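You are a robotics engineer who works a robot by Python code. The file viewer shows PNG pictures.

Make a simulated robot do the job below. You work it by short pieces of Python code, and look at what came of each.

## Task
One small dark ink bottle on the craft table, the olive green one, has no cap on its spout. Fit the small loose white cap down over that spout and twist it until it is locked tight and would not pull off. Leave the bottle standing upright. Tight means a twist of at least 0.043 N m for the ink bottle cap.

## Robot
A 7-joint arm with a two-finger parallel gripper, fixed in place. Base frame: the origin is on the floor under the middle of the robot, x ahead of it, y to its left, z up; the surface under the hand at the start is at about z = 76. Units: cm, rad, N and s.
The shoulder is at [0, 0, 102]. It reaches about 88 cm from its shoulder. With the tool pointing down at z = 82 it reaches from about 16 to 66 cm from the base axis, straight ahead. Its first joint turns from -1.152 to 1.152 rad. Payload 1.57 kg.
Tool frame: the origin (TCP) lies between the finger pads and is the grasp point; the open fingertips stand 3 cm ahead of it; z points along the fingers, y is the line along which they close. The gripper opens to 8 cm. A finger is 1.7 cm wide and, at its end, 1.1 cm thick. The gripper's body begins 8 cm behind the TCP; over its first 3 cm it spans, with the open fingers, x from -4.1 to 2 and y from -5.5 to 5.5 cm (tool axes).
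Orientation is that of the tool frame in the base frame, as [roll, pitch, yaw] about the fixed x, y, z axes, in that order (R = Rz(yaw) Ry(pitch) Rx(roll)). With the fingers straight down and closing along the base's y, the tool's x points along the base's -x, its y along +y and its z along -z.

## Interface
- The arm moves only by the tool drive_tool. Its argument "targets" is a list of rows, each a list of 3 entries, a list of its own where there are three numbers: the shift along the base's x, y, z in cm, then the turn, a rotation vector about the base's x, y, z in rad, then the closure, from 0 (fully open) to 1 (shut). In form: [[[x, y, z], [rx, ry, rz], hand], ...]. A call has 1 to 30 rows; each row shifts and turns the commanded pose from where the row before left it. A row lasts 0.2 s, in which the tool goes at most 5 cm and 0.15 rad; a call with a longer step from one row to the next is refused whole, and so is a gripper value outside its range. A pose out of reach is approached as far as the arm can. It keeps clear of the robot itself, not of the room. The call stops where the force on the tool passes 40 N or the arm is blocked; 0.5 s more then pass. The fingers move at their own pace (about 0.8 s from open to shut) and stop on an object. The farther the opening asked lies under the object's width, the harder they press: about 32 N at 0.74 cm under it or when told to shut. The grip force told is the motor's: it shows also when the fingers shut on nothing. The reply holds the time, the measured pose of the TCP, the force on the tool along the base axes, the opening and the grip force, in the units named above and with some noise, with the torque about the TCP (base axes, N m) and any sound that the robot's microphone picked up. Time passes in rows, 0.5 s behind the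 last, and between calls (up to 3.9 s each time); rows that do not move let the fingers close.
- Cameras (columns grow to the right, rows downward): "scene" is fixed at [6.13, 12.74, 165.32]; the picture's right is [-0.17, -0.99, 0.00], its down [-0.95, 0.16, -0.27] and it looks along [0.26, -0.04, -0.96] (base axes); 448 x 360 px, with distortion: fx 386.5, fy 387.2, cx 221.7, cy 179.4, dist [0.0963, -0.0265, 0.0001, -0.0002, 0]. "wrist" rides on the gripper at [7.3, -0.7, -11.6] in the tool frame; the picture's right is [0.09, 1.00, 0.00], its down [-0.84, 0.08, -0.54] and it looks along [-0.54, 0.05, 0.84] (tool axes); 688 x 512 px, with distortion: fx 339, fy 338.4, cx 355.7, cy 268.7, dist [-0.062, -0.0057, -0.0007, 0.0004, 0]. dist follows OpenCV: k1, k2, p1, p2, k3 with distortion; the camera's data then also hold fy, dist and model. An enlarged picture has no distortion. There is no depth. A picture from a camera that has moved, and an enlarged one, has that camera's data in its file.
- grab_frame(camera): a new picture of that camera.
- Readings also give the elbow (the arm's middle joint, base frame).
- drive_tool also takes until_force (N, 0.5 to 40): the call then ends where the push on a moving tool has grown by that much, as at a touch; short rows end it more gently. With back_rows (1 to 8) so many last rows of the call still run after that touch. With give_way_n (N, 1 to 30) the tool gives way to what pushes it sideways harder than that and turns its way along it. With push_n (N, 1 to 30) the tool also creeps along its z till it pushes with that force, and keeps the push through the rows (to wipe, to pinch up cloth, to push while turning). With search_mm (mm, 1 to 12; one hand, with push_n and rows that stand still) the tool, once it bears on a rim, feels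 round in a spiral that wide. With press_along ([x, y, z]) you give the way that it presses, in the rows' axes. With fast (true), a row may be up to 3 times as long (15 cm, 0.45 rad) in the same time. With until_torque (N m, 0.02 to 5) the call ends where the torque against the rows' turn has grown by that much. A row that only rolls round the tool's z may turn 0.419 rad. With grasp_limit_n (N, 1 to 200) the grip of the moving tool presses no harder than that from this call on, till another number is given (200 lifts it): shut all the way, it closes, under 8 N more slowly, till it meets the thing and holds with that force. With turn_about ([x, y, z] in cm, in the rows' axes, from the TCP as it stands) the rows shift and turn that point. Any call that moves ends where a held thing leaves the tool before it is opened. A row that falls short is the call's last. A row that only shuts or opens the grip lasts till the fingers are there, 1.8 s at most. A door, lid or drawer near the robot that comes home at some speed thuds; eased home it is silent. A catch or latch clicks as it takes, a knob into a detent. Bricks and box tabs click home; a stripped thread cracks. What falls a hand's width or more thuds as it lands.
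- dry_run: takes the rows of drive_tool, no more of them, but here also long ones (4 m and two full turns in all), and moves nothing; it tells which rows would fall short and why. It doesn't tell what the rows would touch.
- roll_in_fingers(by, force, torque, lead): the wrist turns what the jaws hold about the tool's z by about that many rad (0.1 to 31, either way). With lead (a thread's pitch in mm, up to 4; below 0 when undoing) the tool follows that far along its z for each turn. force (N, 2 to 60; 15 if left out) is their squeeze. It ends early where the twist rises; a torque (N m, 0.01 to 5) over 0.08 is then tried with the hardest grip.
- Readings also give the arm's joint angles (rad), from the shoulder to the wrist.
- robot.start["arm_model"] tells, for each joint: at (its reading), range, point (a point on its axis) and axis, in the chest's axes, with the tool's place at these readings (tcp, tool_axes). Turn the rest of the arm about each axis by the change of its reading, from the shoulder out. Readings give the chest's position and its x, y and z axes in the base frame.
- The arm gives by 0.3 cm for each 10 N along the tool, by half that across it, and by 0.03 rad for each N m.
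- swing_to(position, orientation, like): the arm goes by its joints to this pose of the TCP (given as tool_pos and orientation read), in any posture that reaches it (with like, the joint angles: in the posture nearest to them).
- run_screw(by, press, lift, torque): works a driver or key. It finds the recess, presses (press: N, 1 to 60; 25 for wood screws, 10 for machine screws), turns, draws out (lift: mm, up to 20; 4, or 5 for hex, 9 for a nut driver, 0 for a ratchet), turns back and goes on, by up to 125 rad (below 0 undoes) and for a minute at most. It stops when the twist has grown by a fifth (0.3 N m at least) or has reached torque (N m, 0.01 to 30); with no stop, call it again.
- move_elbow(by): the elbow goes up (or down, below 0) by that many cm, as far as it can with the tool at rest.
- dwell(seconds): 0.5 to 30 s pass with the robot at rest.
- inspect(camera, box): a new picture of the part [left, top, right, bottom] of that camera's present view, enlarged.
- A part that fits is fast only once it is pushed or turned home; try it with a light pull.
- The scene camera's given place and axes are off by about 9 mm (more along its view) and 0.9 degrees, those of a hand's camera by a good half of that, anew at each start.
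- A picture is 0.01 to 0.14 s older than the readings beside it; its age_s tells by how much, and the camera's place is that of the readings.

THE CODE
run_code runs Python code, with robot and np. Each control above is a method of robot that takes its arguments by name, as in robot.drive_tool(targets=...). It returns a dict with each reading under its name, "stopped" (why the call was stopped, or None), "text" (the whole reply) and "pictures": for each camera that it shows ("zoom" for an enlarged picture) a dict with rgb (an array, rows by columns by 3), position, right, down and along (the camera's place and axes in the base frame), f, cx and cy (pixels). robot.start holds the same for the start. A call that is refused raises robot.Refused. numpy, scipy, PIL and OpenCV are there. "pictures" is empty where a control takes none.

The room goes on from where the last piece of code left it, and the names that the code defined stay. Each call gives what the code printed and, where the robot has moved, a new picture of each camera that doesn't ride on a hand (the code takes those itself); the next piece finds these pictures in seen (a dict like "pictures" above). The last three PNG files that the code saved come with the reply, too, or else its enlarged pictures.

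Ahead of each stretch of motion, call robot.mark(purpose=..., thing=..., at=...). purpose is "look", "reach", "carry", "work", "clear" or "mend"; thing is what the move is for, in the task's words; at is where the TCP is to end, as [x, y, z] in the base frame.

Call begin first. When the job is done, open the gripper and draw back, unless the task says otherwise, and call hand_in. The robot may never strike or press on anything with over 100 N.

Request:
begin()

```text
The code runs in /workdir/runs/start0.
clock: 0.0
tool_pos: [49.9, 7.41, 102.38]
orientation: [-3.141, 0.0, -3.138]
wrist_force: [0.0, 0.0, 0.0]
wrist_torque: [-0.02, -0.03, 0.01]
finger_gap: 7.99
gripper_force: 0.1
joint angles: [-0.147, 0.49, 0.155, 1.26, 0.0, 1.236, 0.147]
elbow: [21.93, 3.11, 131.37]
chest position: [-0.02, -0.09, 102.08]
chest axes: [[1.0, 0.0, 0.0], [0.0, 1.0, 0.0], [0.0, 0.0, 1.0]]
at 0 s; pictures: scene
```

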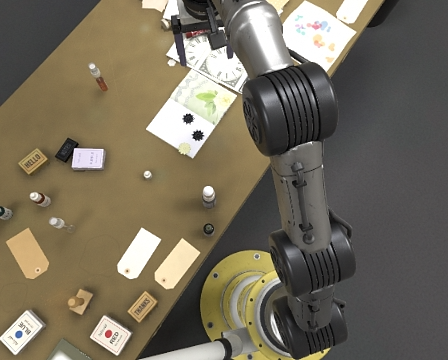

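```python
from PIL import Image
print(robot.start.keys())
print(robot.start['arm_model'])
def save(p,name,scale=1):
    im=Image.fromarray(np.asarray(p['rgb']).astype(np.uint8))
    if scale!=1: im=im.resize((int(im.width*scale),int(im.height*scale)),Image.LANCZOS)
    im.save(name)
def info(p):
    print({k:v for k,v in p.items() if k!='rgb'}, p['rgb'].shape)
r=robot.grab_frame(camera='scene'); S0=r['pictures']['scene']; info(S0); save(S0,'s0.png',2.5)
r=robot.grab_frame(camera='wrist'); W0=r['pictures']['wrist']; info(W0); save(W0,'w0.png',1.5)
r=robot.inspect(camera='scene',box=[130,155,230,245]); Z0=r['pictures']['zoom']; info(Z0); save(Z0,'z0.png')
print(r['text'])
```

```text
dict_keys(['stopped', 'text', 'clock', 'tool_pos', 'orientation', 'wrist_force', 'wrist_torque', 'finger_gap', 'gripper_force', 'joint angles', 'elbow', 'chest position', 'chest axes', 'pictures', 'arm_model'])
{'at': [-0.14661, 0.49079, 0.15499, 1.26013, -0.00052, 1.23604, 0.14591], 'range': [[-1.11701, 1.11701], [-1.46608, 2.05949], [-0.45379, 1.65806], [0.03491, 2.56563], [-2.86234, 2.86234], [-2.00713, 2.00713], [-3.00197, 3.00197]], 'point': [[0.0, 0.0, -11.8], [0.0, 0.0, 0.0], [8.62, 1.27, 16.3], [21.88, 3.23, 29.33], [31.5, 4.65, 28.98], [49.95, 7.38, 22.49], [49.94, 7.37, 15.89]], 'axis': [[0.0, 0.0, -1.0], [-0.1461, 0.9893, 0.0], [-0.1461, 0.9893, 0.0], [-0.1461, 0.9893, 0.0], [0.9342, 0.138, -0.3288], [-0.1463, 0.9892, -0.0005], [-0.0002, -0.0005, -1.0]], 'slides': [False, False, False, False, False, False, False], 'tcp': [49.94, 7.36, 0.39], 'tool_axes': [[-1.0, -0.0009, 0.0002], [-0.0009, 1.0, -0.0005], [-0.0002, -0.0005, -1.0]]}
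{'position': array([  6.13,  12.74, 165.32]), 'right': array([-0.1665, -0.986 ,  0.    ]), 'down': array([-0.9506,  0.1606, -0.2657]), 'along': array([ 0.262 , -0.0442, -0.9641]), 'f': 386.5, 'cx': 221.7, 'cy': 179.4, 'fy': 387.2, 'dist': array([ 0.0963, -0.0265,  0.0001, -0.0002,  0.    ]), 'model': 'radial', 'age_s': 0.092} (360, 448, 3)
{'position': array([ 42.62,   6.72, 113.92]), 'right': array([-9.220e-02,  9.958e-01, -9.000e-04]), 'down': array([0.8364, 0.078 , 0.5425]), 'along': array([ 0.5403,  0.0493, -0.84  ]), 'f': 339.0, 'cx': 355.7, 'cy': 268.7, 'fy': 338.4, 'dist': array([-0.062 , -0.0057, -0.0007,  0.0004,  0.    ]), 'model': 'radial', 'age_s': 0.092} (512, 688, 3)
{'position': array([  6.13,  12.74, 165.32]), 'right': array([-0.1665, -0.986 ,  0.    ]), 'down': array([-0.9506,  0.1606, -0.2657]), 'along': array([ 0.262 , -0.0442, -0.9641]), 'f': 1545.4, 'cx': 389.5, 'cy': 97.3, 'age_s': 0.092} (358, 448, 3)
4.00 times; it has an f, cx and cy of its own
at 0 s; pictures: s0.png, w0.png, z0.png
```

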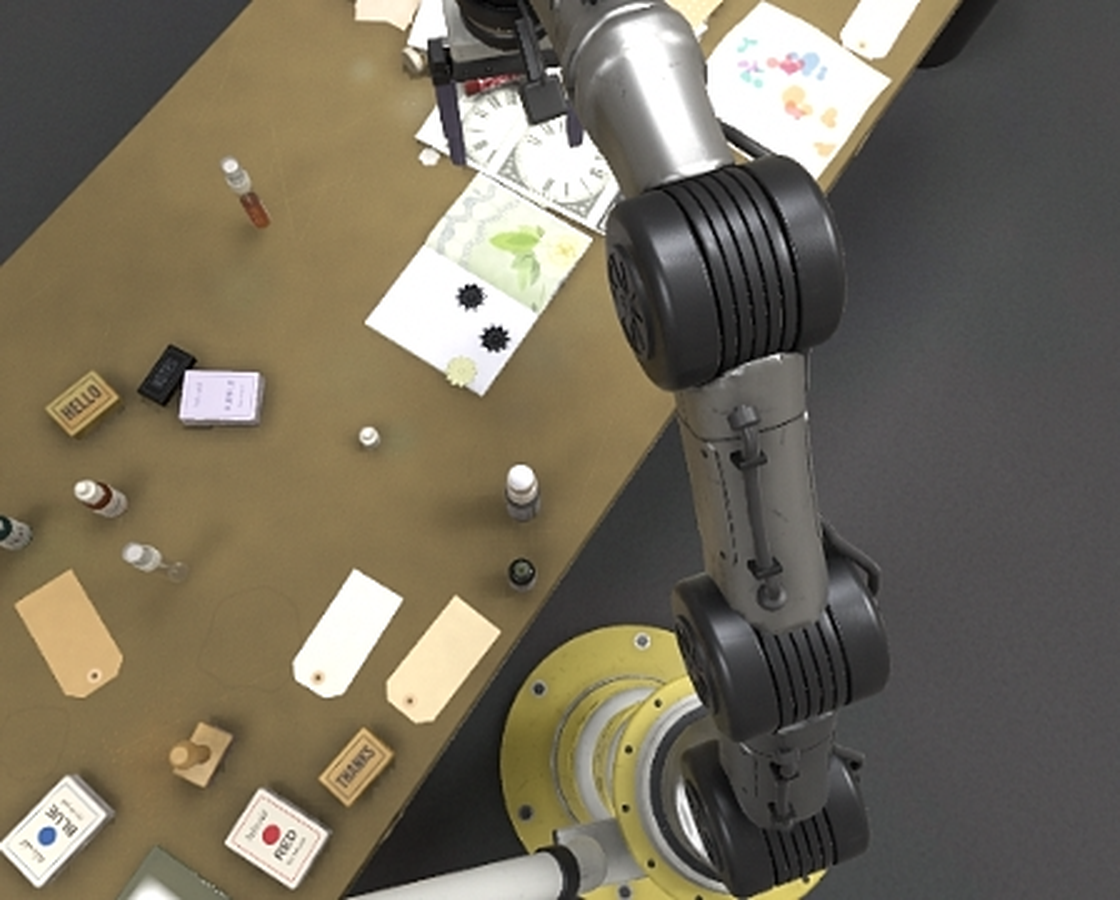

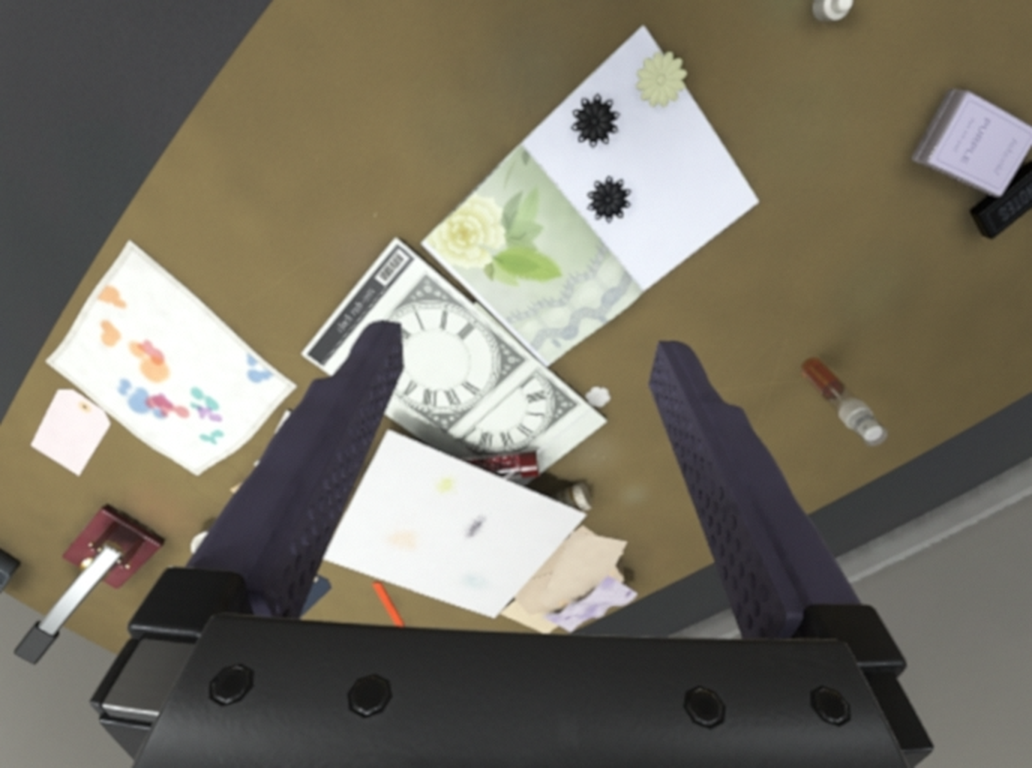

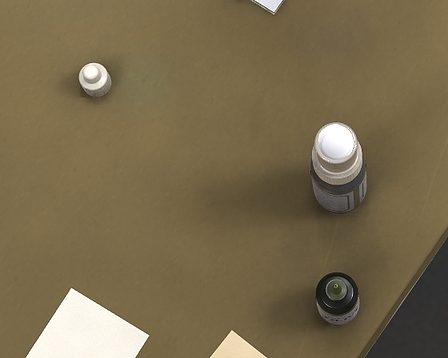

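```python
import cv2
def ray(p,u,v):
    if 'dist' in p and p.get('dist') is not None:
        K=np.array([[p['f'],0,p['cx']],[0,p.get('fy',p['f']),p['cy']],[0,0,1]])
        x,y=cv2.undistortPoints(np.array([[[u,v]]],float),K,np.array(p['dist'],float))[0,0]
    else:
        x=(u-p['cx'])/p['f']; y=(v-p['cy'])/p.get('fy',p['f'])
    d=np.array(p['along'])+x*np.array(p['right'])+y*np.array(p['down'])
    return np.array(p['position'],float), d/np.linalg.norm(d)
def onz(p,u,v,z):
    o,d=ray(p,u,v); return o+d*(z-o[2])/d[2]
def proj(p,P):
    P=np.atleast_2d(np.array(P,float))-np.array(p['position'])
    c=np.stack([P@np.array(p['right']),P@np.array(p['down']),P@np.array(p['along'])],1)
    K=np.array([[p['f'],0,p['cx']],[0,p.get('fy',p['f']),p['cy']],[0,0,1]])
    d=np.array(p['dist'],float) if p.get('dist') is not None else np.zeros(5)
    return cv2.projectPoints(c,np.zeros(3),np.zeros(3),K,d)[0][:,0]
def zoom(cam,box,n=1):
    ims=[]
    for i in range(n):
        p=robot.inspect(camera=cam,box=box)['pictures']['zoom']; ims.append(p['rgb'].astype(float))
    p=dict(p); p['rgb']=np.mean(ims,0); return p
ZC=zoom('scene',[128,159,168,191],4); info(ZC); save(ZC,'zc.png',2)
ZB=zoom('scene',[188,213,228,245],4); info(ZB); save(ZB,'zb.png',2)
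ZW=zoom('wrist',[515,0,595,60],4); info(ZW); save(ZW,'zw.png',1)
print(onz(S0,147.5,176,76),onz(S0,208.5,231,76),onz(S0,209,202,76))
```

```text
{'position': array([  6.13,  12.74, 165.32]), 'right': array([-0.1665, -0.986 ,  0.    ]), 'down': array([-0.9506,  0.1606, -0.2657]), 'along': array([ 0.262 , -0.0442, -0.9641]), 'f': 4343.9, 'cx': 1048.1, 'cy': 228.1, 'age_s': 0.092} (358, 448, 3)
{'position': array([  6.13,  12.74, 165.32]), 'right': array([-0.1665, -0.986 ,  0.    ]), 'down': array([-0.9506,  0.1606, -0.2657]), 'along': array([ 0.262 , -0.0442, -0.9641]), 'f': 4339.6, 'cx': 377.5, 'cy': -375.3, 'age_s': 0.092} (358, 448, 3)
{'position': array([ 42.62,   6.72, 113.92]), 'right': array([-9.220e-02,  9.958e-01, -9.000e-04]), 'down': array([0.8364, 0.078 , 0.5425]), 'along': array([ 0.5403,  0.0493, -0.84  ]), 'f': 2195.1, 'cx': -1048.5, 'cy': 1921.6, 'age_s': 0.092} (510, 688, 3)
[34.19259332 26.02089438 76.        ] [18.75164493 13.70262526 76.        ] [25.46103678 12.51686774 76.        ]
at 0 s; pictures: zc.png, zb.png, zw.png
```

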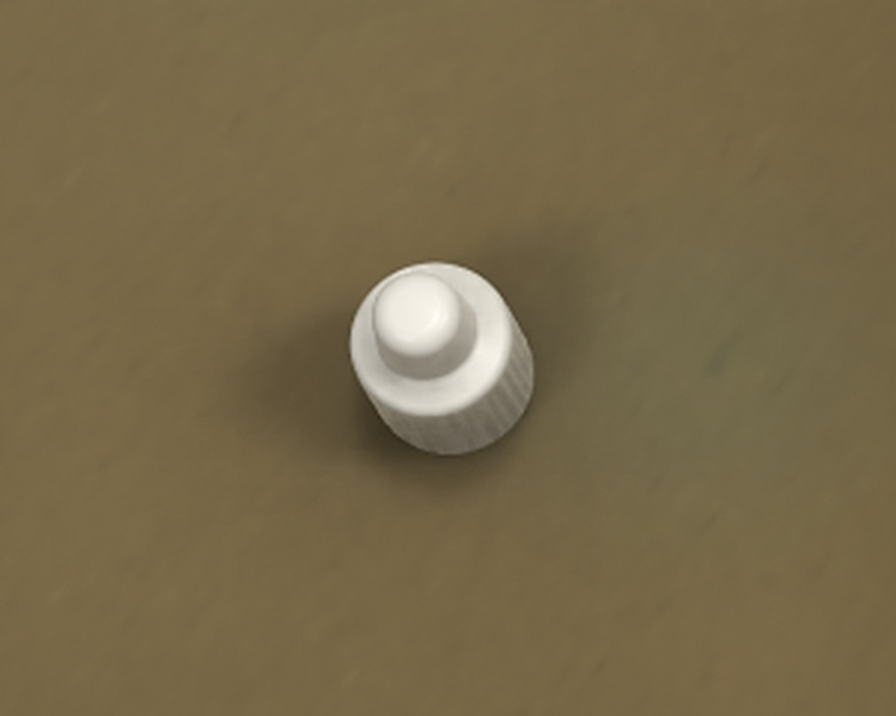

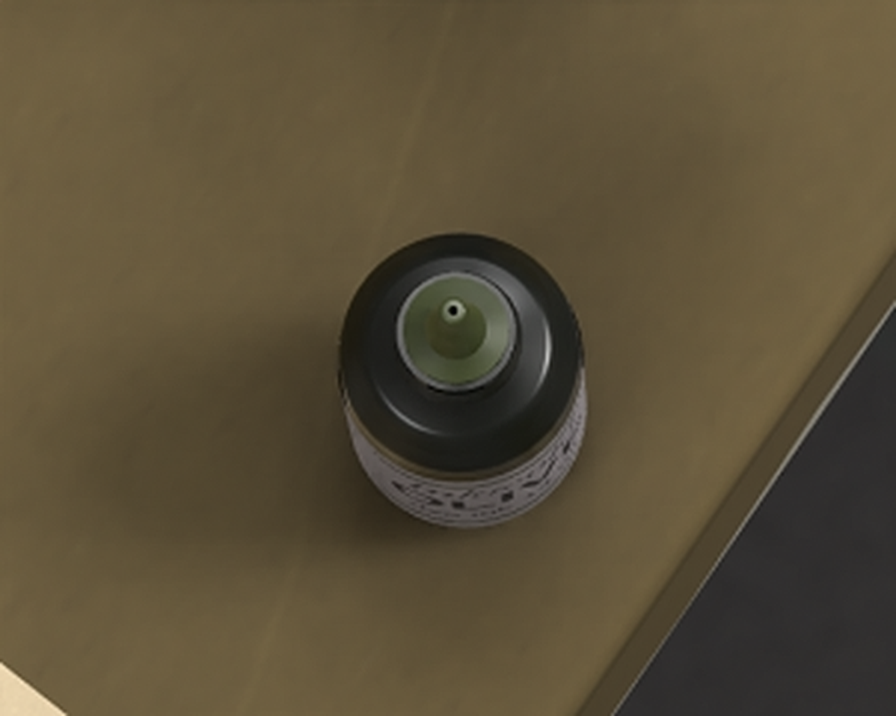

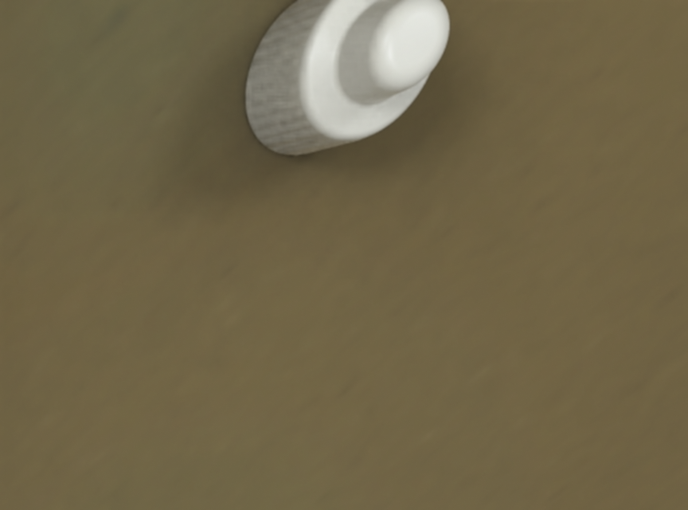

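```python
from scipy.spatial.transform import Rotation as Rot
r=robot.grab_frame(camera='wrist'); print(r.keys(), r['text'])
print({k:v for k,v in robot.start.items() if k not in('pictures','arm_model','text')})
p0=np.array(robot.start['tool_pos'])
for dyaw in (2.2,2.8,3.1):
    rows=[[list(np.array([34.2,26,88])-p0),[0,0,dyaw],0.5],[[0,0,-8.6],[0,0,0],0.5],[[0,0,10],[0,0,0],1],[[-15.5,-12.3,0],[0,0,0],1],[[0,0,-6],[0,0,0],1]]+[[[0,0,0],[0,0,-0.4],1]]*14
    try:
        d=robot.dry_run(targets=rows); print(dyaw,d['text'])
    except Exception as e: print(e)
print(d.keys())
Z1=zoom('scene',[120,240,300,360],2); save(Z1,'z1.png',2)
Z2=zoom('scene',[183,178,233,218],2); save(Z2,'z2.png',2)
Z3=zoom('scene',[0,180,80,244],2); save(Z3,'z3.png',2)
```

```text
dict_keys(['stopped', 'text', 'taken', 'pictures']) taken
{'stopped': None, 'clock': 0.0, 'tool_pos': [49.9, 7.41, 102.38], 'orientation': [-3.141, 0.0, -3.138], 'wrist_force': [0.0, 0.0, 0.0], 'wrist_torque': [-0.02, -0.03, 0.01], 'finger_gap': 7.99, 'gripper_force': 0.1, 'joint angles': [-0.147, 0.49, 0.155, 1.26, 0.0, 1.236, 0.147], 'elbow': [21.93, 3.11, 131.37], 'chest position': [-0.02, -0.09, 102.08], 'chest axes': [[1.0, 0.0, 0.0], [0.0, 1.0, 0.0], [0.0, 0.0, 1.0]]}
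2.2 would fall short: row 18, 19 (row 18: joint 4, 7 at its end (1 is at the shoulder); short by 0.2 cm and 0.332 rad; another posture of the arm reaches the last pose)
2.8 would fall short: row 19 (row 19: joint 4, 7 at its end (1 is at the shoulder); short by 0.2 cm and 0.14 rad; another posture of the arm reaches the last pose)
3.1 every row is in reach
dict_keys(['stopped', 'text', 'every row is in reach', 'pictures'])
at 0 s; pictures: scene, z1.png, z2.png, z3.png
```

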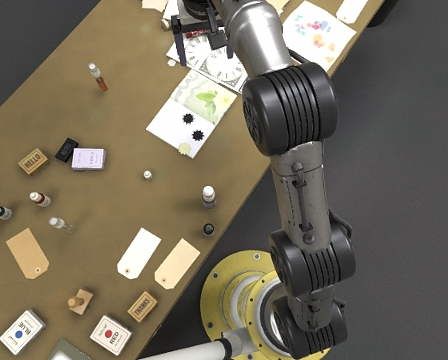

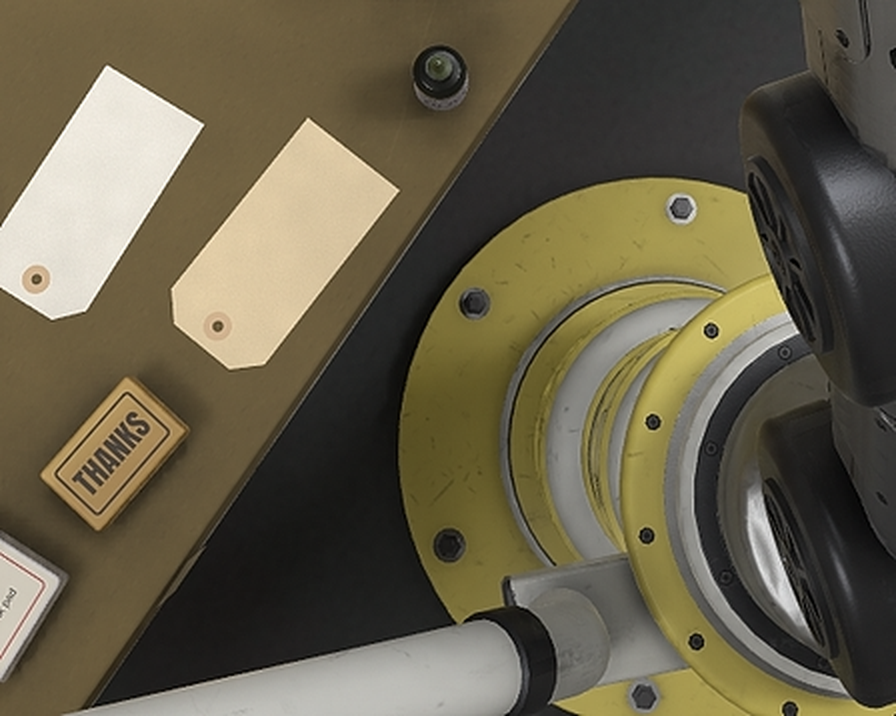

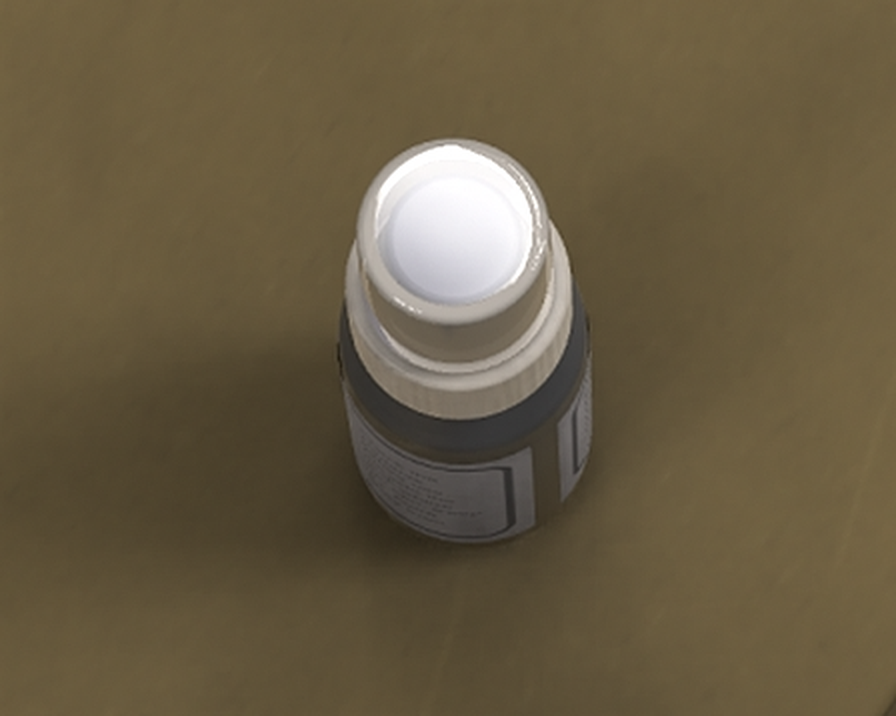

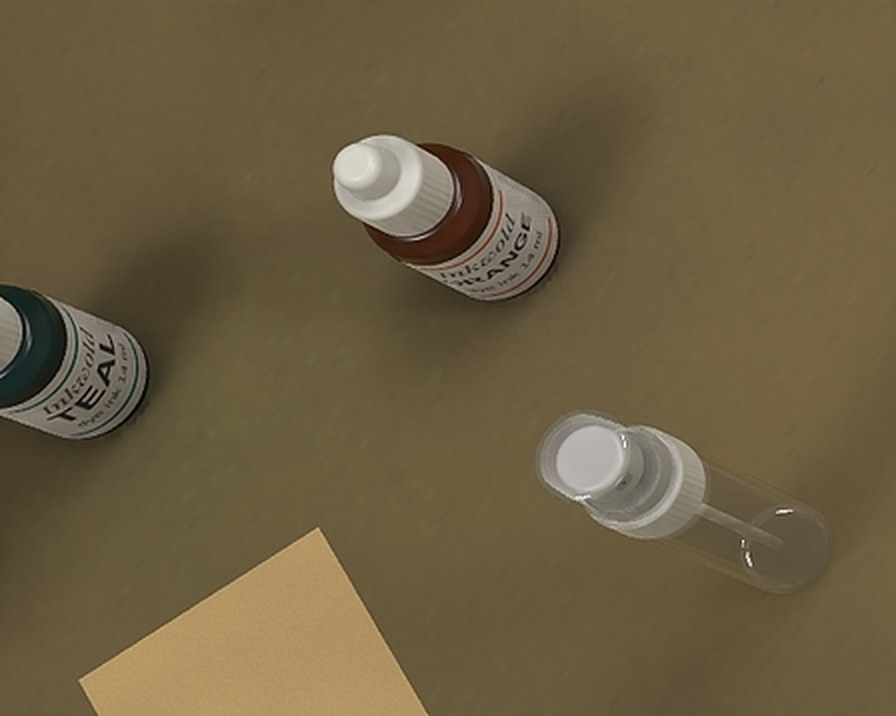

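```python
def tri(obs):
    A=np.zeros((3,3));b=np.zeros(3);rs=[ray(p,u,v) for p,u,v in obs]
    for o,d in rs:
        M=np.eye(3)-np.outer(d,d);A+=M;b+=M@o
    P=np.linalg.solve(A,b)
    return P,[round(float(np.linalg.norm(np.cross(P-o,d))),2) for o,d in rs]
for s,w in [((365,323),(759,202)),((483,396),(643,26)),((593,237),(423,244)),((470,297),(608,199)),((494,338),(595,120)),((891,80),(48,360)),((765,2),(199,474))]:
    print(tri([(S0,s[0]/2.5-.3,s[1]/2.5-.3),(W0,w[0]/1.5-.17,w[1]/1.5-.17)]))
print('cap top',tri([(ZC,417/2,313/2),(ZW,412,42)]))
def height(p,base,u,v):
    o,d=ray(p,u,v); t=((base[:2]-o[:2])@d[:2])/(d[:2]@d[:2]); return o+t*d
cb=onz(ZC,452/2,376/2,76); print('cap base',cb,height(ZC,cb,431/2,338/2),height(ZC,cb,417/2,312/2))
bb=onz(ZB,468/2,411/2,76); print('bottle base',bb,height(ZB,bb,462/2,353/2),height(ZB,bb,456/2,330/2),height(ZB,bb,453/2,310/2))
tb=onz(Z2,473/2,425/2,76); print('tall',tb,height(Z2,tb,453/2,228/2))
ob=onz(Z3,500/2,240/2,76); print('orange',ob,height(Z3,ob,412/2,197/2),height(Z3,ob,378/2,177/2),height(Z3,ob,356/2,165/2))
```

```text
(array([49.08104015, 25.95374123, 70.09390331]), [0.17, 0.17])
(array([38.38591394, 14.34027604, 71.0999472 ]), [0.45, 0.45])
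(array([54.92587978, -0.58156622, 70.62330678]), [1.04, 1.04])
(array([50.87960204, 14.20279157, 67.91110266]), [0.38, 0.38])
(array([44.78975626, 12.12513876, 70.23366062]), [0.6, 0.6])
(array([ 63.44843897, -31.55806126,  78.77966549]), [1.08, 1.08])
(array([ 72.4785898 , -19.62747024,  81.33751126]), [0.88, 0.88])
cap top (array([35.45805177, 26.31538063, 74.37492082]), [0.05, 0.05])
cap base [34.20702435 25.82913889 76.        ] [34.22258945 25.79564658 77.38508788] [34.23426815 25.77037874 78.30419655]
bottle base [18.66407216 13.62446779 76.        ] [18.66874497 13.55234157 80.05648885] [18.66831963 13.55948005 81.62196896] [18.6691759  13.54496539 82.90788217]
tall [25.51806985 12.4099321  76.        ] [25.51582725 12.30905104 86.83622402]
orange [31.97799292 49.8103605  76.        ] [31.97588735 49.81182847 80.04410917] [32.0223509  49.77935207 81.58372074] [32.03859708 49.76795555 82.53409254]
at 0 s; pictures: none, as the robot has not moved
```

```python
def prof(n,ramp=3):
    w=np.ones(n)
    for i in range(min(ramp,n//2)):
        w[i]=w[-1-i]=(i+1)/(ramp+1)
    return w/w.sum()
def show(r): print({k:r[k] for k in r if k not in('pictures','text','chest position','chest axes')})
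views=[(W0,robot.start)]
def shot(r,name,n=4):
    ims=[]
    for i in range(n):
        p=robot.grab_frame(camera='wrist')['pictures']['wrist']; ims.append(p['rgb'].astype(float))
    p=dict(p); p['rgb']=np.mean(ims,0); views.append((p,r)); save(p,name,1.5); return p
goal=np.array([34.3,25.9,87.5])
w=prof(26)
rows=[[list((goal-p0)*a),[0,0,3.4*a],float(0.4*min(1,c*1.5))] for a,c in zip(w,np.cumsum(w))]
print(robot.dry_run(targets=rows)['text'])
robot.mark(purpose='reach',thing='small loose white cap',at=[34.3,25.9,79.4])
r=robot.drive_tool(targets=rows); show(r); print(r['text'])
cmd=goal.copy()
W1=shot(r,'w1.png'); info(W1)
```

```text
every row is in reach
{'stopped': None, 'clock': 5.7, 'tool_pos': [34.22, 25.75, 87.39], 'orientation': [-3.139, 0.003, 0.257], 'wrist_force': [0.6, -0.4, -0.1], 'wrist_torque': [-0.02, -0.01, -0.02], 'finger_gap': 4.69, 'gripper_force': 0.0, 'joint angles': [-0.644, 0.363, 0.45, 1.63, 0.003, 0.7, -2.756], 'elbow': [17.81, 12.85, 129.77], "joints allow a turn about the tool's z of": [5.76, -0.175]}
clock: 5.7
tool_pos: [34.22, 25.75, 87.39]
orientation: [-3.139, 0.003, 0.257]
wrist_force: [0.6, -0.4, -0.1]
wrist_torque: [-0.02, -0.01, -0.02]
finger_gap: 4.69
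gripper_force: 0.0
joint angles: [-0.644, 0.363, 0.45, 1.63, 0.003, 0.7, -2.756]
elbow: [17.81, 12.85, 129.77]
joints allow a turn about the tool's z of: [5.76, -0.175]
chest position: [-0.02, -0.09, 102.08]
chest axes: [[1.0, 0.0, 0.0], [0.0, 1.0, 0.0], [0.0, 0.0, 1.0]]
{'position': array([40.97, 28.34, 99.05]), 'right': array([ 0.3415, -0.9399, -0.0021]), 'down': array([-0.7891, -0.2879,  0.5426]), 'along': array([-0.5106, -0.1836, -0.84  ]), 'f': 339.0, 'cx': 355.7, 'cy': 268.7, 'fy': 338.4, 'dist': array([-0.062 , -0.0057, -0.0007,  0.0004,  0.    ]), 'model': 'radial', 'age_s': 0.093} (512, 688, 3)
at 6 s; pictures: scene, w1.png
```

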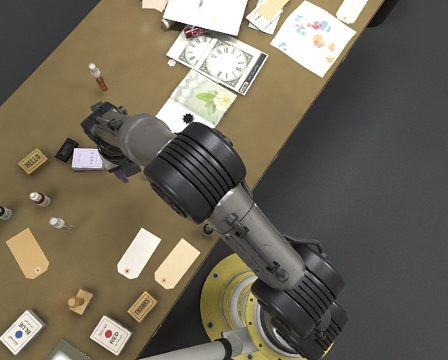

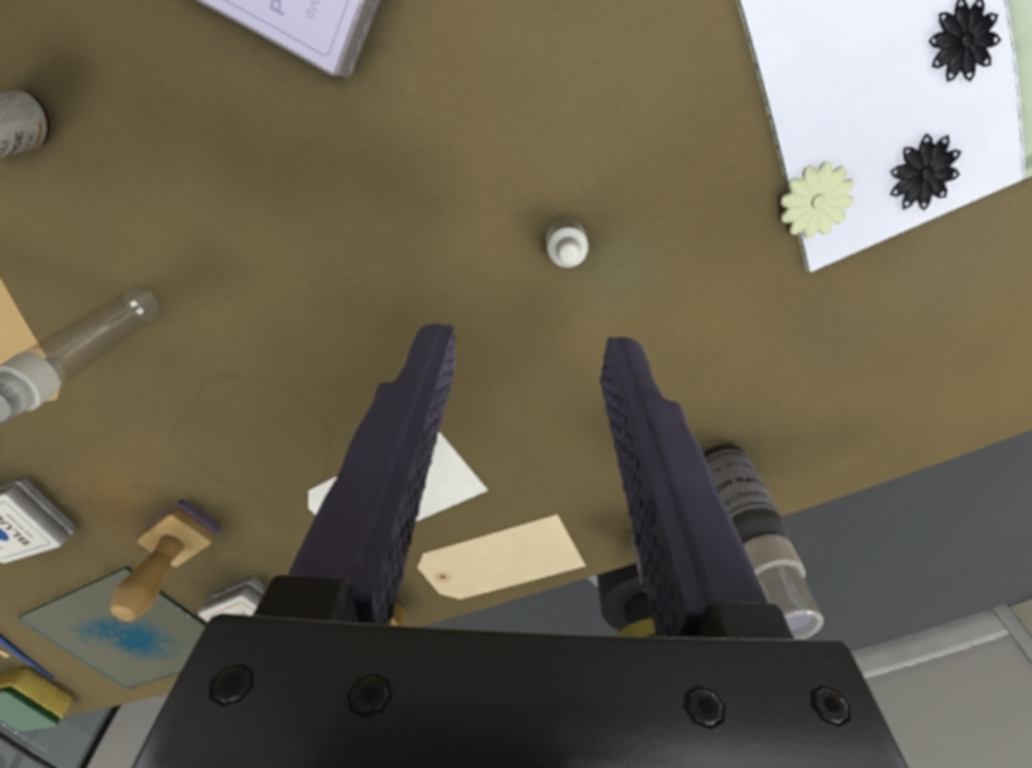

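```python
def mosaic(n=2):
    out=[]
    for x0 in (0,164,328,492):
        for y0 in (0,135,270):
            out.append(zoom('wrist',[x0,y0,x0+196,y0+146],n))
    return out
M1=mosaic()
ZC1=zoom('wrist',[338,133,418,193],3); save(ZC1,'zc1.png'); info(ZC1)
ZF1=zoom('wrist',[262,190,442,324],3); save(ZF1,'zf1.png',1.5); info(ZF1)
print(onz(W1,378,162,77.4))
for a,b,s in [((643,26),(810,272),(483,396)),((608,199),(965,40),(470,297)),((595,120),(926,172),(494,338)),((661,79),(818,201),(461,371))]:
    o=[(W0,a[0]/1.5-.17,a[1]/1.5-.17),(W1,b[0]/1.5-.17,b[1]/1.5-.17),(S0,s[0]/2.5-.3,s[1]/2.5-.3)]
    print(tri(o[:2]),tri(o[1:]))
def Rt(r): return Rot.from_euler('xyz',r['orientation']).as_matrix(), np.array(r['tool_pos'])
R,t=Rt(r)
print(proj(ZF1,[t+R@np.array([x,y,3]) for y in(-2.345,2.345) for x in (-0.5,0,0.5)])*1.5)
```

```text
{'position': array([40.97, 28.34, 99.05]), 'right': array([ 0.3415, -0.9399, -0.0021]), 'down': array([-0.7891, -0.2879,  0.5426]), 'along': array([-0.5106, -0.1836, -0.84  ]), 'f': 2810.4, 'cx': 157.2, 'cy': 1139.8, 'age_s': 0.093} (510, 688, 3)
{'position': array([40.97, 28.34, 99.05]), 'right': array([ 0.3415, -0.9399, -0.0021]), 'down': array([-0.7891, -0.2879,  0.5426]), 'along': array([-0.5106, -0.1836, -0.84  ]), 'f': 1277.0, 'cx': 358.4, 'cy': 299.5, 'age_s': 0.093} (510, 688, 3)
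[35.88508325 25.03643185 77.4       ]
(array([38.48446878, 13.19936838, 75.36972163]), [0.2, 0.2]) (array([37.66634953, 14.17756892, 75.92382346]), [0.89, 0.89])
(array([49.30855755, 12.67338729, 75.38277591]), [0.08, 0.08]) (array([47.69602776, 14.25180963, 77.23705351]), [0.85, 0.85])
(array([44.28454933, 10.96075659, 75.48717985]), [0.09, 0.09]) (array([43.21280776, 12.41203694, 76.76782437]), [0.87, 0.87])
(array([41.35542572, 14.89248677, 75.47234968]), [0.15, 0.15]) (array([40.46582948, 15.95642974, 76.32478391]), [0.89, 0.89])
[[277.08314146 258.10319724]
 [278.16533727 205.13809928]
 [279.28425352 150.37582045]
 [818.80851362 302.11450474]
 [828.78316381 250.63189529]
 [839.09133826 197.42785217]]
at 6 s; pictures: zc1.png, zf1.png
```

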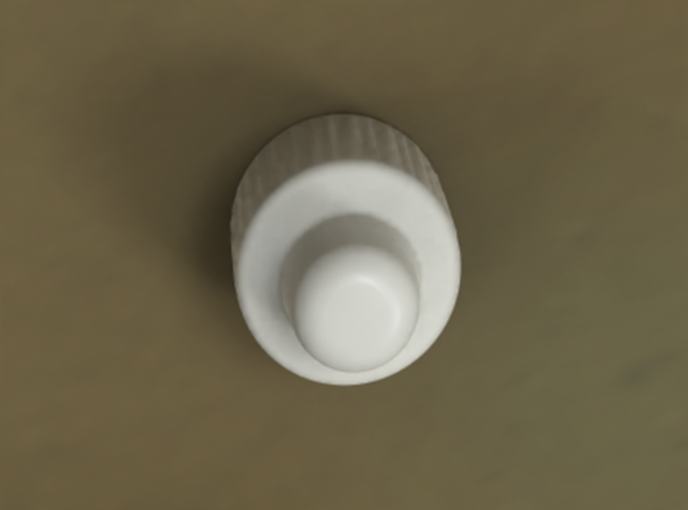

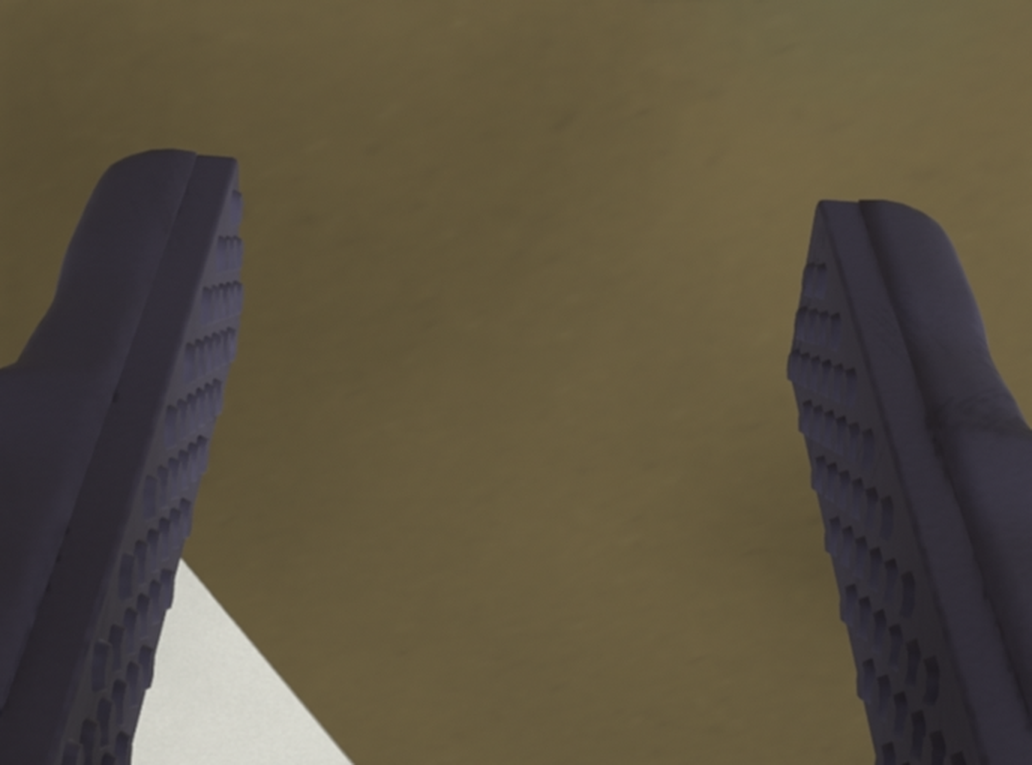

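```python
def rect(p,x0,x1,y0,y1,z,res):
    xs=np.arange(x0,x1,res);ys=np.arange(y0,y1,res)
    X,Y=np.meshgrid(xs,ys)
    P=np.stack([X.ravel(),Y.ravel(),np.full(X.size,z)],1)-np.array(p['position'])
    c=np.stack([P@np.array(p['right']),P@np.array(p['down']),P@np.array(p['along'])],1)
    uv=pix(p,c); bad=(c[:,2]<1)|(np.hypot(c[:,0],c[:,1])>1.9*c[:,2]); uv[bad]=-10
    uv=uv.reshape(X.shape+(2,)).astype(np.float32)
    im=cv2.remap(np.asarray(p['rgb'],np.float32),uv[...,0],uv[...,1],cv2.INTER_CUBIC)
    h,w_=p['rgb'].shape[:2]
    m=(uv[...,0]>2)&(uv[...,0]<w_-3)&(uv[...,1]>2)&(uv[...,1]<h-3)
    return im,m,uv
def pix(p,c):
    x=c[:,0]/c[:,2];y=c[:,1]/c[:,2]
    if p.get('dist') is not None:
        k1,k2,p1,p2,k3=p['dist'];r2=x*x+y*y;f=1+k1*r2+k2*r2*r2
        x,y=x*f+2*p1*x*y+p2*(r2+2*x*x), y*f+p1*(r2+2*y*y)+2*p2*x*y
    return np.stack([p['f']*x+p['cx'],p.get('fy',p['f'])*y+p['cy']],1)
box=(25,55,0,50)
A,ma,ua=rect(W0,*box,75.3,0.07);B,mb,ub=rect(W1,*box,75.3,0.07)
Image.fromarray(np.clip(np.hstack([A,B]),0,255).astype(np.uint8)).save('r.png')
ZL=zoom('wrist',[220,205,340,295],4); ZR=zoom('wrist',[365,215,485,305],4)
def bright(p,name,g=2.5,s=1.5):
    q=dict(p);q['rgb']=np.clip(p['rgb']*g,0,255);save(q,name,s)
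bright(ZL,'zl.png');bright(ZR,'zr.png'); info(ZL);info(ZR)
```

```text
{'position': array([40.97, 28.34, 99.05]), 'right': array([ 0.3415, -0.9399, -0.0021]), 'down': array([-0.7891, -0.2879,  0.5426]), 'along': array([-0.5106, -0.1836, -0.84  ]), 'f': 1892.7, 'cx': 771.6, 'cy': 360.7, 'age_s': 0.093} (510, 688, 3)
{'position': array([40.97, 28.34, 99.05]), 'right': array([ 0.3415, -0.9399, -0.0021]), 'down': array([-0.7891, -0.2879,  0.5426]), 'along': array([-0.5106, -0.1836, -0.84  ]), 'f': 1895.2, 'cx': -47.2, 'cy': 303.8, 'age_s': 0.093} (510, 688, 3)
at 6 s; pictures: r.png, zl.png, zr.png
```

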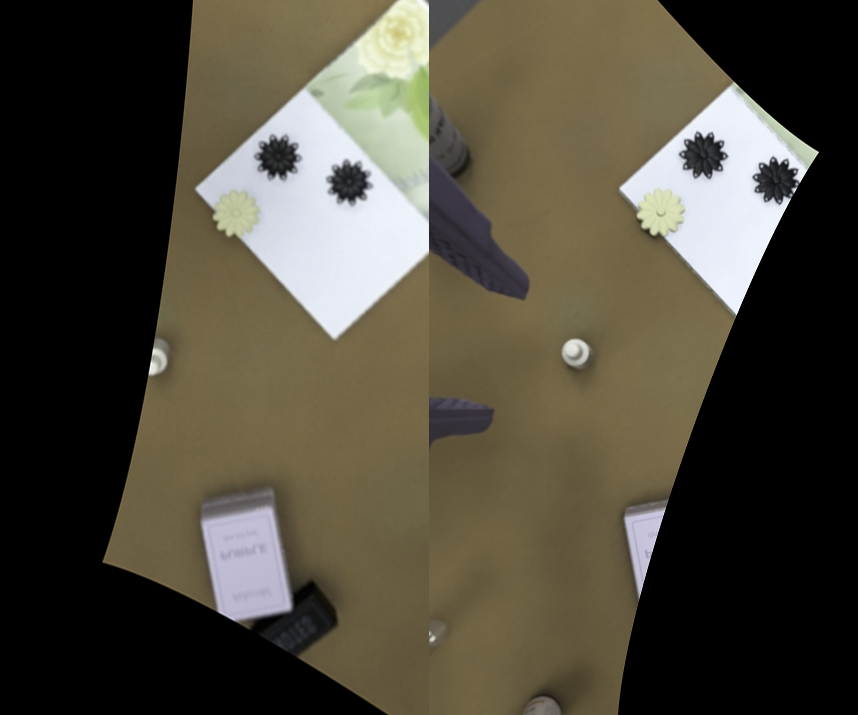

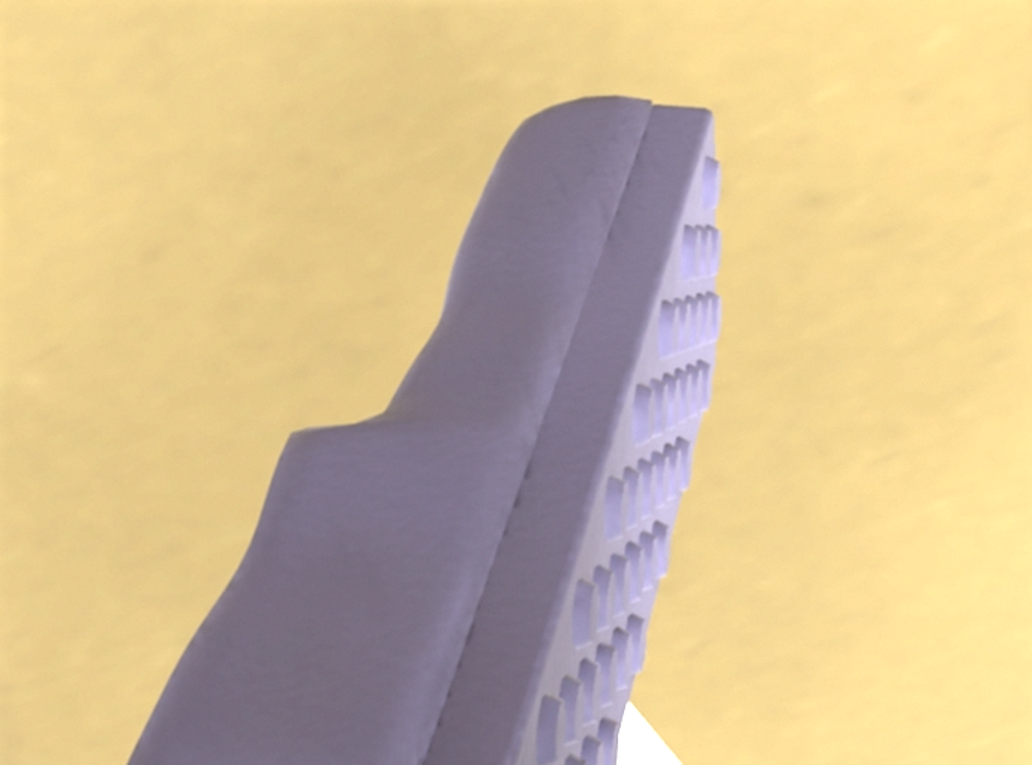

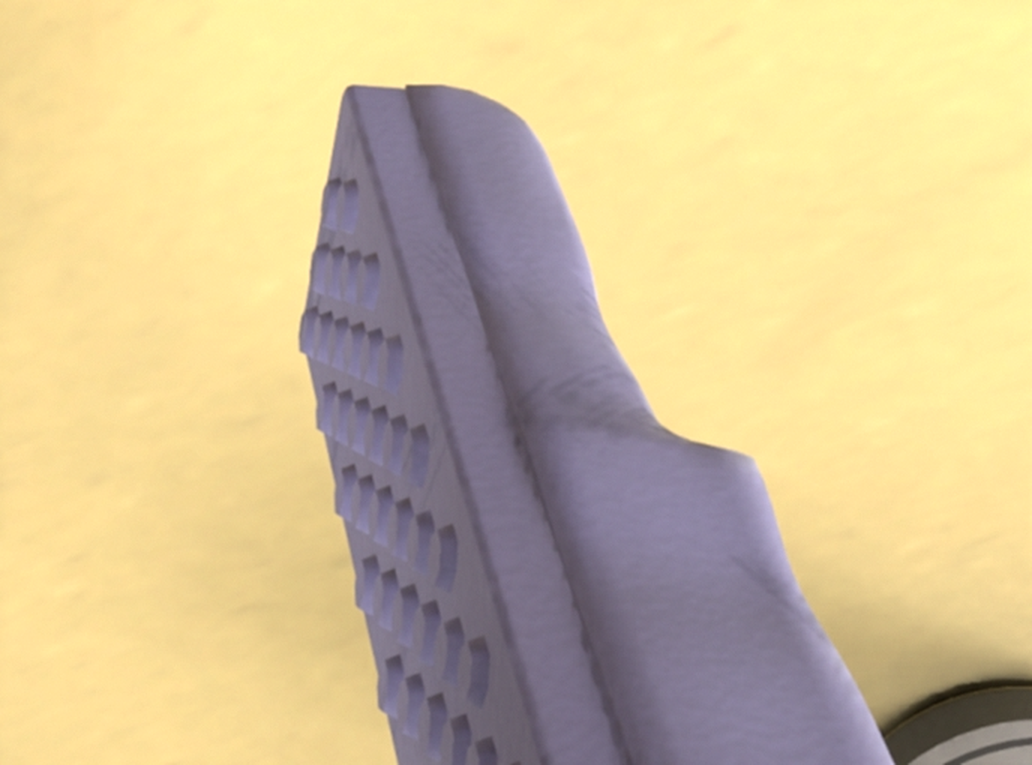

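```python
from scipy.optimize import least_squares
def hp(im,s1,s2):
    g=np.log(np.clip(im.mean(2),5,None)).astype(np.float32)
    return cv2.GaussianBlur(g,(0,0),s1)-cv2.GaussianBlur(g,(0,0),s2)
def tablemask(im):
    b=cv2.GaussianBlur(im,(0,0),1.5)+1e-3
    return (b[...,0]/b[...,2]>1.4)&(b[...,0]/b[...,1]<1.3)&(b[...,0]<165)&(b[...,0]>60)
def subpk(c):
    _,mx,_,(i,j)=cv2.minMaxLoc(c)
    if i in(0,c.shape[1]-1) or j in(0,c.shape[0]-1): return None
    dx=.5*(c[j,i-1]-c[j,i+1])/(c[j,i-1]-2*c[j,i]+c[j,i+1]); dy=.5*(c[j-1,i]-c[j+1,i])/(c[j-1,i]-2*c[j,i]+c[j+1,i])
    return i+dx,j+dy,mx
def match(pa,pb,box,z,res,h,s,s1,s2,thr,step=None):
    A,ma,_=rect(pa,*box,z,res);B,mb,_=rect(pb,*box,z,res)
    m=(ma&mb&tablemask(A)&tablemask(B)).astype(np.uint8)
    k=int(h+s*.5+2*s2); m=cv2.erode(m,np.ones((2*k+1,2*k+1),np.uint8),borderValue=0)
    if not m.any(): return []
    a=hp(A,s1,s2);b=hp(B,s1,s2);out=[]
    for j in range(h+s,a.shape[0]-h-s-1,step or h):
        for i in range(h+s,a.shape[1]-h-s-1,step or h):
            if not m[j,i]: continue
            pk=subpk(cv2.matchTemplate(b[j-h-s:j+h+s+1,i-h-s:i+h+s+1],a[j-h:j+h+1,i-h:i+h+1],cv2.TM_CCOEFF_NORMED))
            if pk and pk[2]>thr:
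                Pa=np.array([box[0]+i*res,box[2]+j*res,z]);d=np.array([pk[0]-s,pk[1]-s,0])*res
                out.append((pa,proj(pa,Pa)[0],pb,proj(pb,Pa+d)[0],Pa,d,pk[2]))
    return out
m01=match(W0,W1,(33,56,0,50),75.3,0.07,22,10,2,7,0.45)
for m in m01: print(m[4].round(1),m[5].round(2),round(m[6],2))
mz=[]
for q in M1: mz+=match(ZW,q,(33,48,18,36),75.3,0.03,30,22,1.5,6,0.4)
print('zoom')
for m in mz: print(m[4].round(1),m[5].round(2),round(m[6],2))
def objmatch(pa,pb,P,hw,res=0.03,s=25):
    h=int(hw/res);e=(h+s)*res
    bx=(P[0]-e,P[0]+e+res/2,P[1]-e,P[1]+e+res/2)
    A=rect(pa,*bx,P[2],res)[0];B=rect(pb,*bx,P[2],res)[0]
    pk=subpk(cv2.matchTemplate(cv2.GaussianBlur(B,(0,0),2),A[s:-s,s:-s],cv2.TM_CCOEFF_NORMED))
    d=np.array([pk[0]-s,pk[1]-s,0])*res;P=np.array(P,float)
    return (pa,proj(pa,P)[0],pb,proj(pb,P+d)[0],P,d,pk[2])
mo=[objmatch(W0,W1,P,hw) for P,hw in [((49.4,12.7,75.4),1.0),((44.4,11,75.45),1.6),((41.5,14.9,75.45),1.2),((38.9,13.2,75.35),.8)]]
for m in mo: print(m[4],m[5].round(2),round(m[6],2))
c=Image.fromarray(W0['rgb']); o=Image.new('RGB',(960,600)); o.paste(c.crop((240,205,280,255)).resize((480,600),Image.BICUBIC),(0,0)); o.paste(c.crop((425,218,465,268)).resize((480,600),Image.BICUBIC),(480,0)); o.save('f0.png')
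```

```text
[39.9 22.3 75.3] [-0.41  0.29  0.  ] 0.56
[39.9 23.8 75.3] [-0.36  0.31  0.  ] 0.7
[41.4 23.8 75.3] [-0.35  0.33  0.  ] 0.79
[39.9 25.3 75.3] [-0.35  0.37  0.  ] 0.86
[39.9 26.9 75.3] [-0.37  0.41  0.  ] 0.84
[39.9 28.4 75.3] [-0.35  0.43  0.  ] 0.81
[38.3 30.  75.3] [-0.38  0.47  0.  ] 0.69
[38.3 31.5 75.3] [-0.42  0.48  0.  ] 0.71
zoom
[39.1 24.1 75.3] [-0.42  0.24  0.  ] 0.9
[39.1 25.  75.3] [-0.42  0.25  0.  ] 0.92
[39.1 25.9 75.3] [-0.42  0.28  0.  ] 0.91
[39.1 26.8 75.3] [-0.42  0.29  0.  ] 0.92
[49.4 12.7 75.4] [-0.17 -0.04  0.  ] 0.81
[44.4  11.   75.45] [-0.25 -0.02  0.  ] 0.97
[41.5  14.9  75.45] [-0.33  0.06  0.  ] 0.86
[38.9  13.2  75.35] [-0.33  0.01  0.  ] 1.0
at 6 s; pictures: f0.png
```

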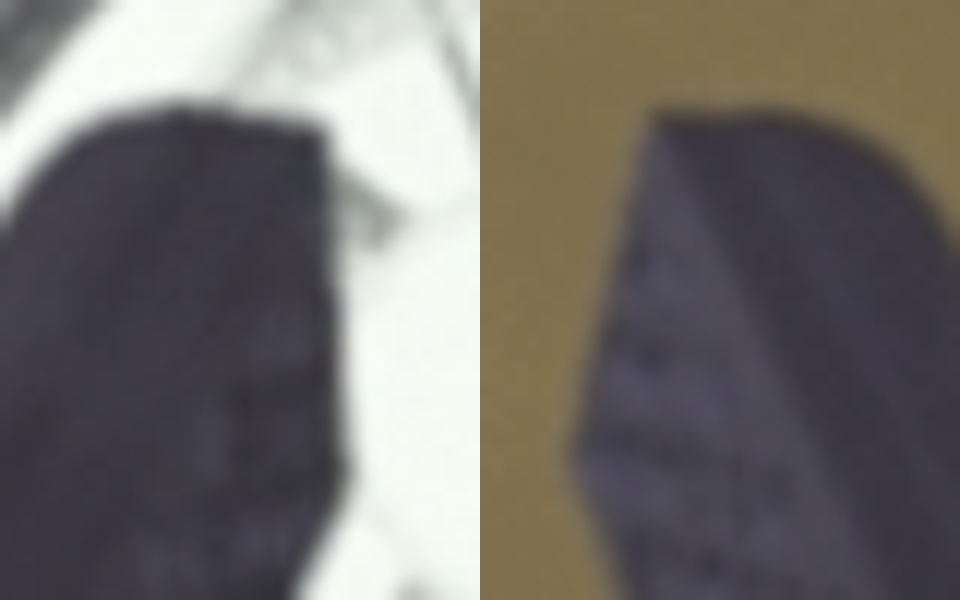

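```python
def warp_to(src,dst):
    h,w_=dst['rgb'].shape[:2];U,V=np.meshgrid(np.arange(w_),np.arange(h))
    c=np.stack([(U.ravel()-dst['cx'])/dst['f'],(V.ravel()-dst['cy'])/dst['f'],np.ones(U.size)],1)
    uv=pix(src,c).reshape(h,w_,2).astype(np.float32)
    return cv2.remap(np.asarray(src['rgb'],np.float32),uv[...,0],uv[...,1],cv2.INTER_CUBIC,borderMode=cv2.BORDER_REPLICATE)
for q in M1+[ZC1,ZF1]:
    a=hp(warp_to(W1,q),3,12);b=hp(q['rgb'],4,12)
    pk=subpk(cv2.matchTemplate(a,b[40:-40,40:-40],cv2.TM_CCOEFF_NORMED))
    print(round((344-q['cx'])/q['f'],2),round((255-q['cy'])/q['f'],2),np.round((np.array(pk[:2])-40)/q['f']*339,2),round(pk[2],2))
def camT(p,r):
    R,t=Rt(r);C=np.stack([p['right'],p['down'],p['along']],1)
    return R.T@C,R.T@(np.array(p['position'])-t)
for p,rr in views: print(*[x.round(4) for x in camT(p,rr)])
```

```text
-0.92 -0.7 [ 0.14 -0.19] 0.64
-0.83 -0.2 [-0.34 -0.57] 0.97
-0.84 0.25 [-0.37 -0.22] 0.96
-0.3 -0.61 [-0.17 -0.07] 0.99
-0.29 -0.19 [-0.47 -0.3 ] 0.95
-0.29 0.23 [-0.51 -0.41] 0.95
0.22 -0.61 [-1.09 -0.4 ] 0.96
0.21 -0.18 [-0.36 -0.4 ] 0.96
0.21 0.23 [-0.33 -0.32] 0.93
0.8 -0.66 [-0.48 -0.38] 0.83
0.74 -0.2 [-0.87 -0.01] 0.96
0.75 0.24 [-0.62 -0.62] 0.95
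0.07 -0.31 [-0.47 -0.39] 0.8
-0.01 -0.03 [-0.48 -0.69] 0.93
[[ 8.860e-02 -8.367e-01 -5.405e-01]
 [ 9.961e-01  7.470e-02  4.790e-02]
 [ 3.000e-04 -5.425e-01  8.400e-01]] [  7.2824  -0.6707 -11.5396]
[[ 9.140e-02 -8.380e-01 -5.380e-01]
 [ 9.958e-01  7.650e-02  5.000e-02]
 [-8.000e-04 -5.403e-01  8.415e-01]] [  7.1516  -0.8195 -11.6794]
at 6 s; pictures: none, as the robot has not moved
```

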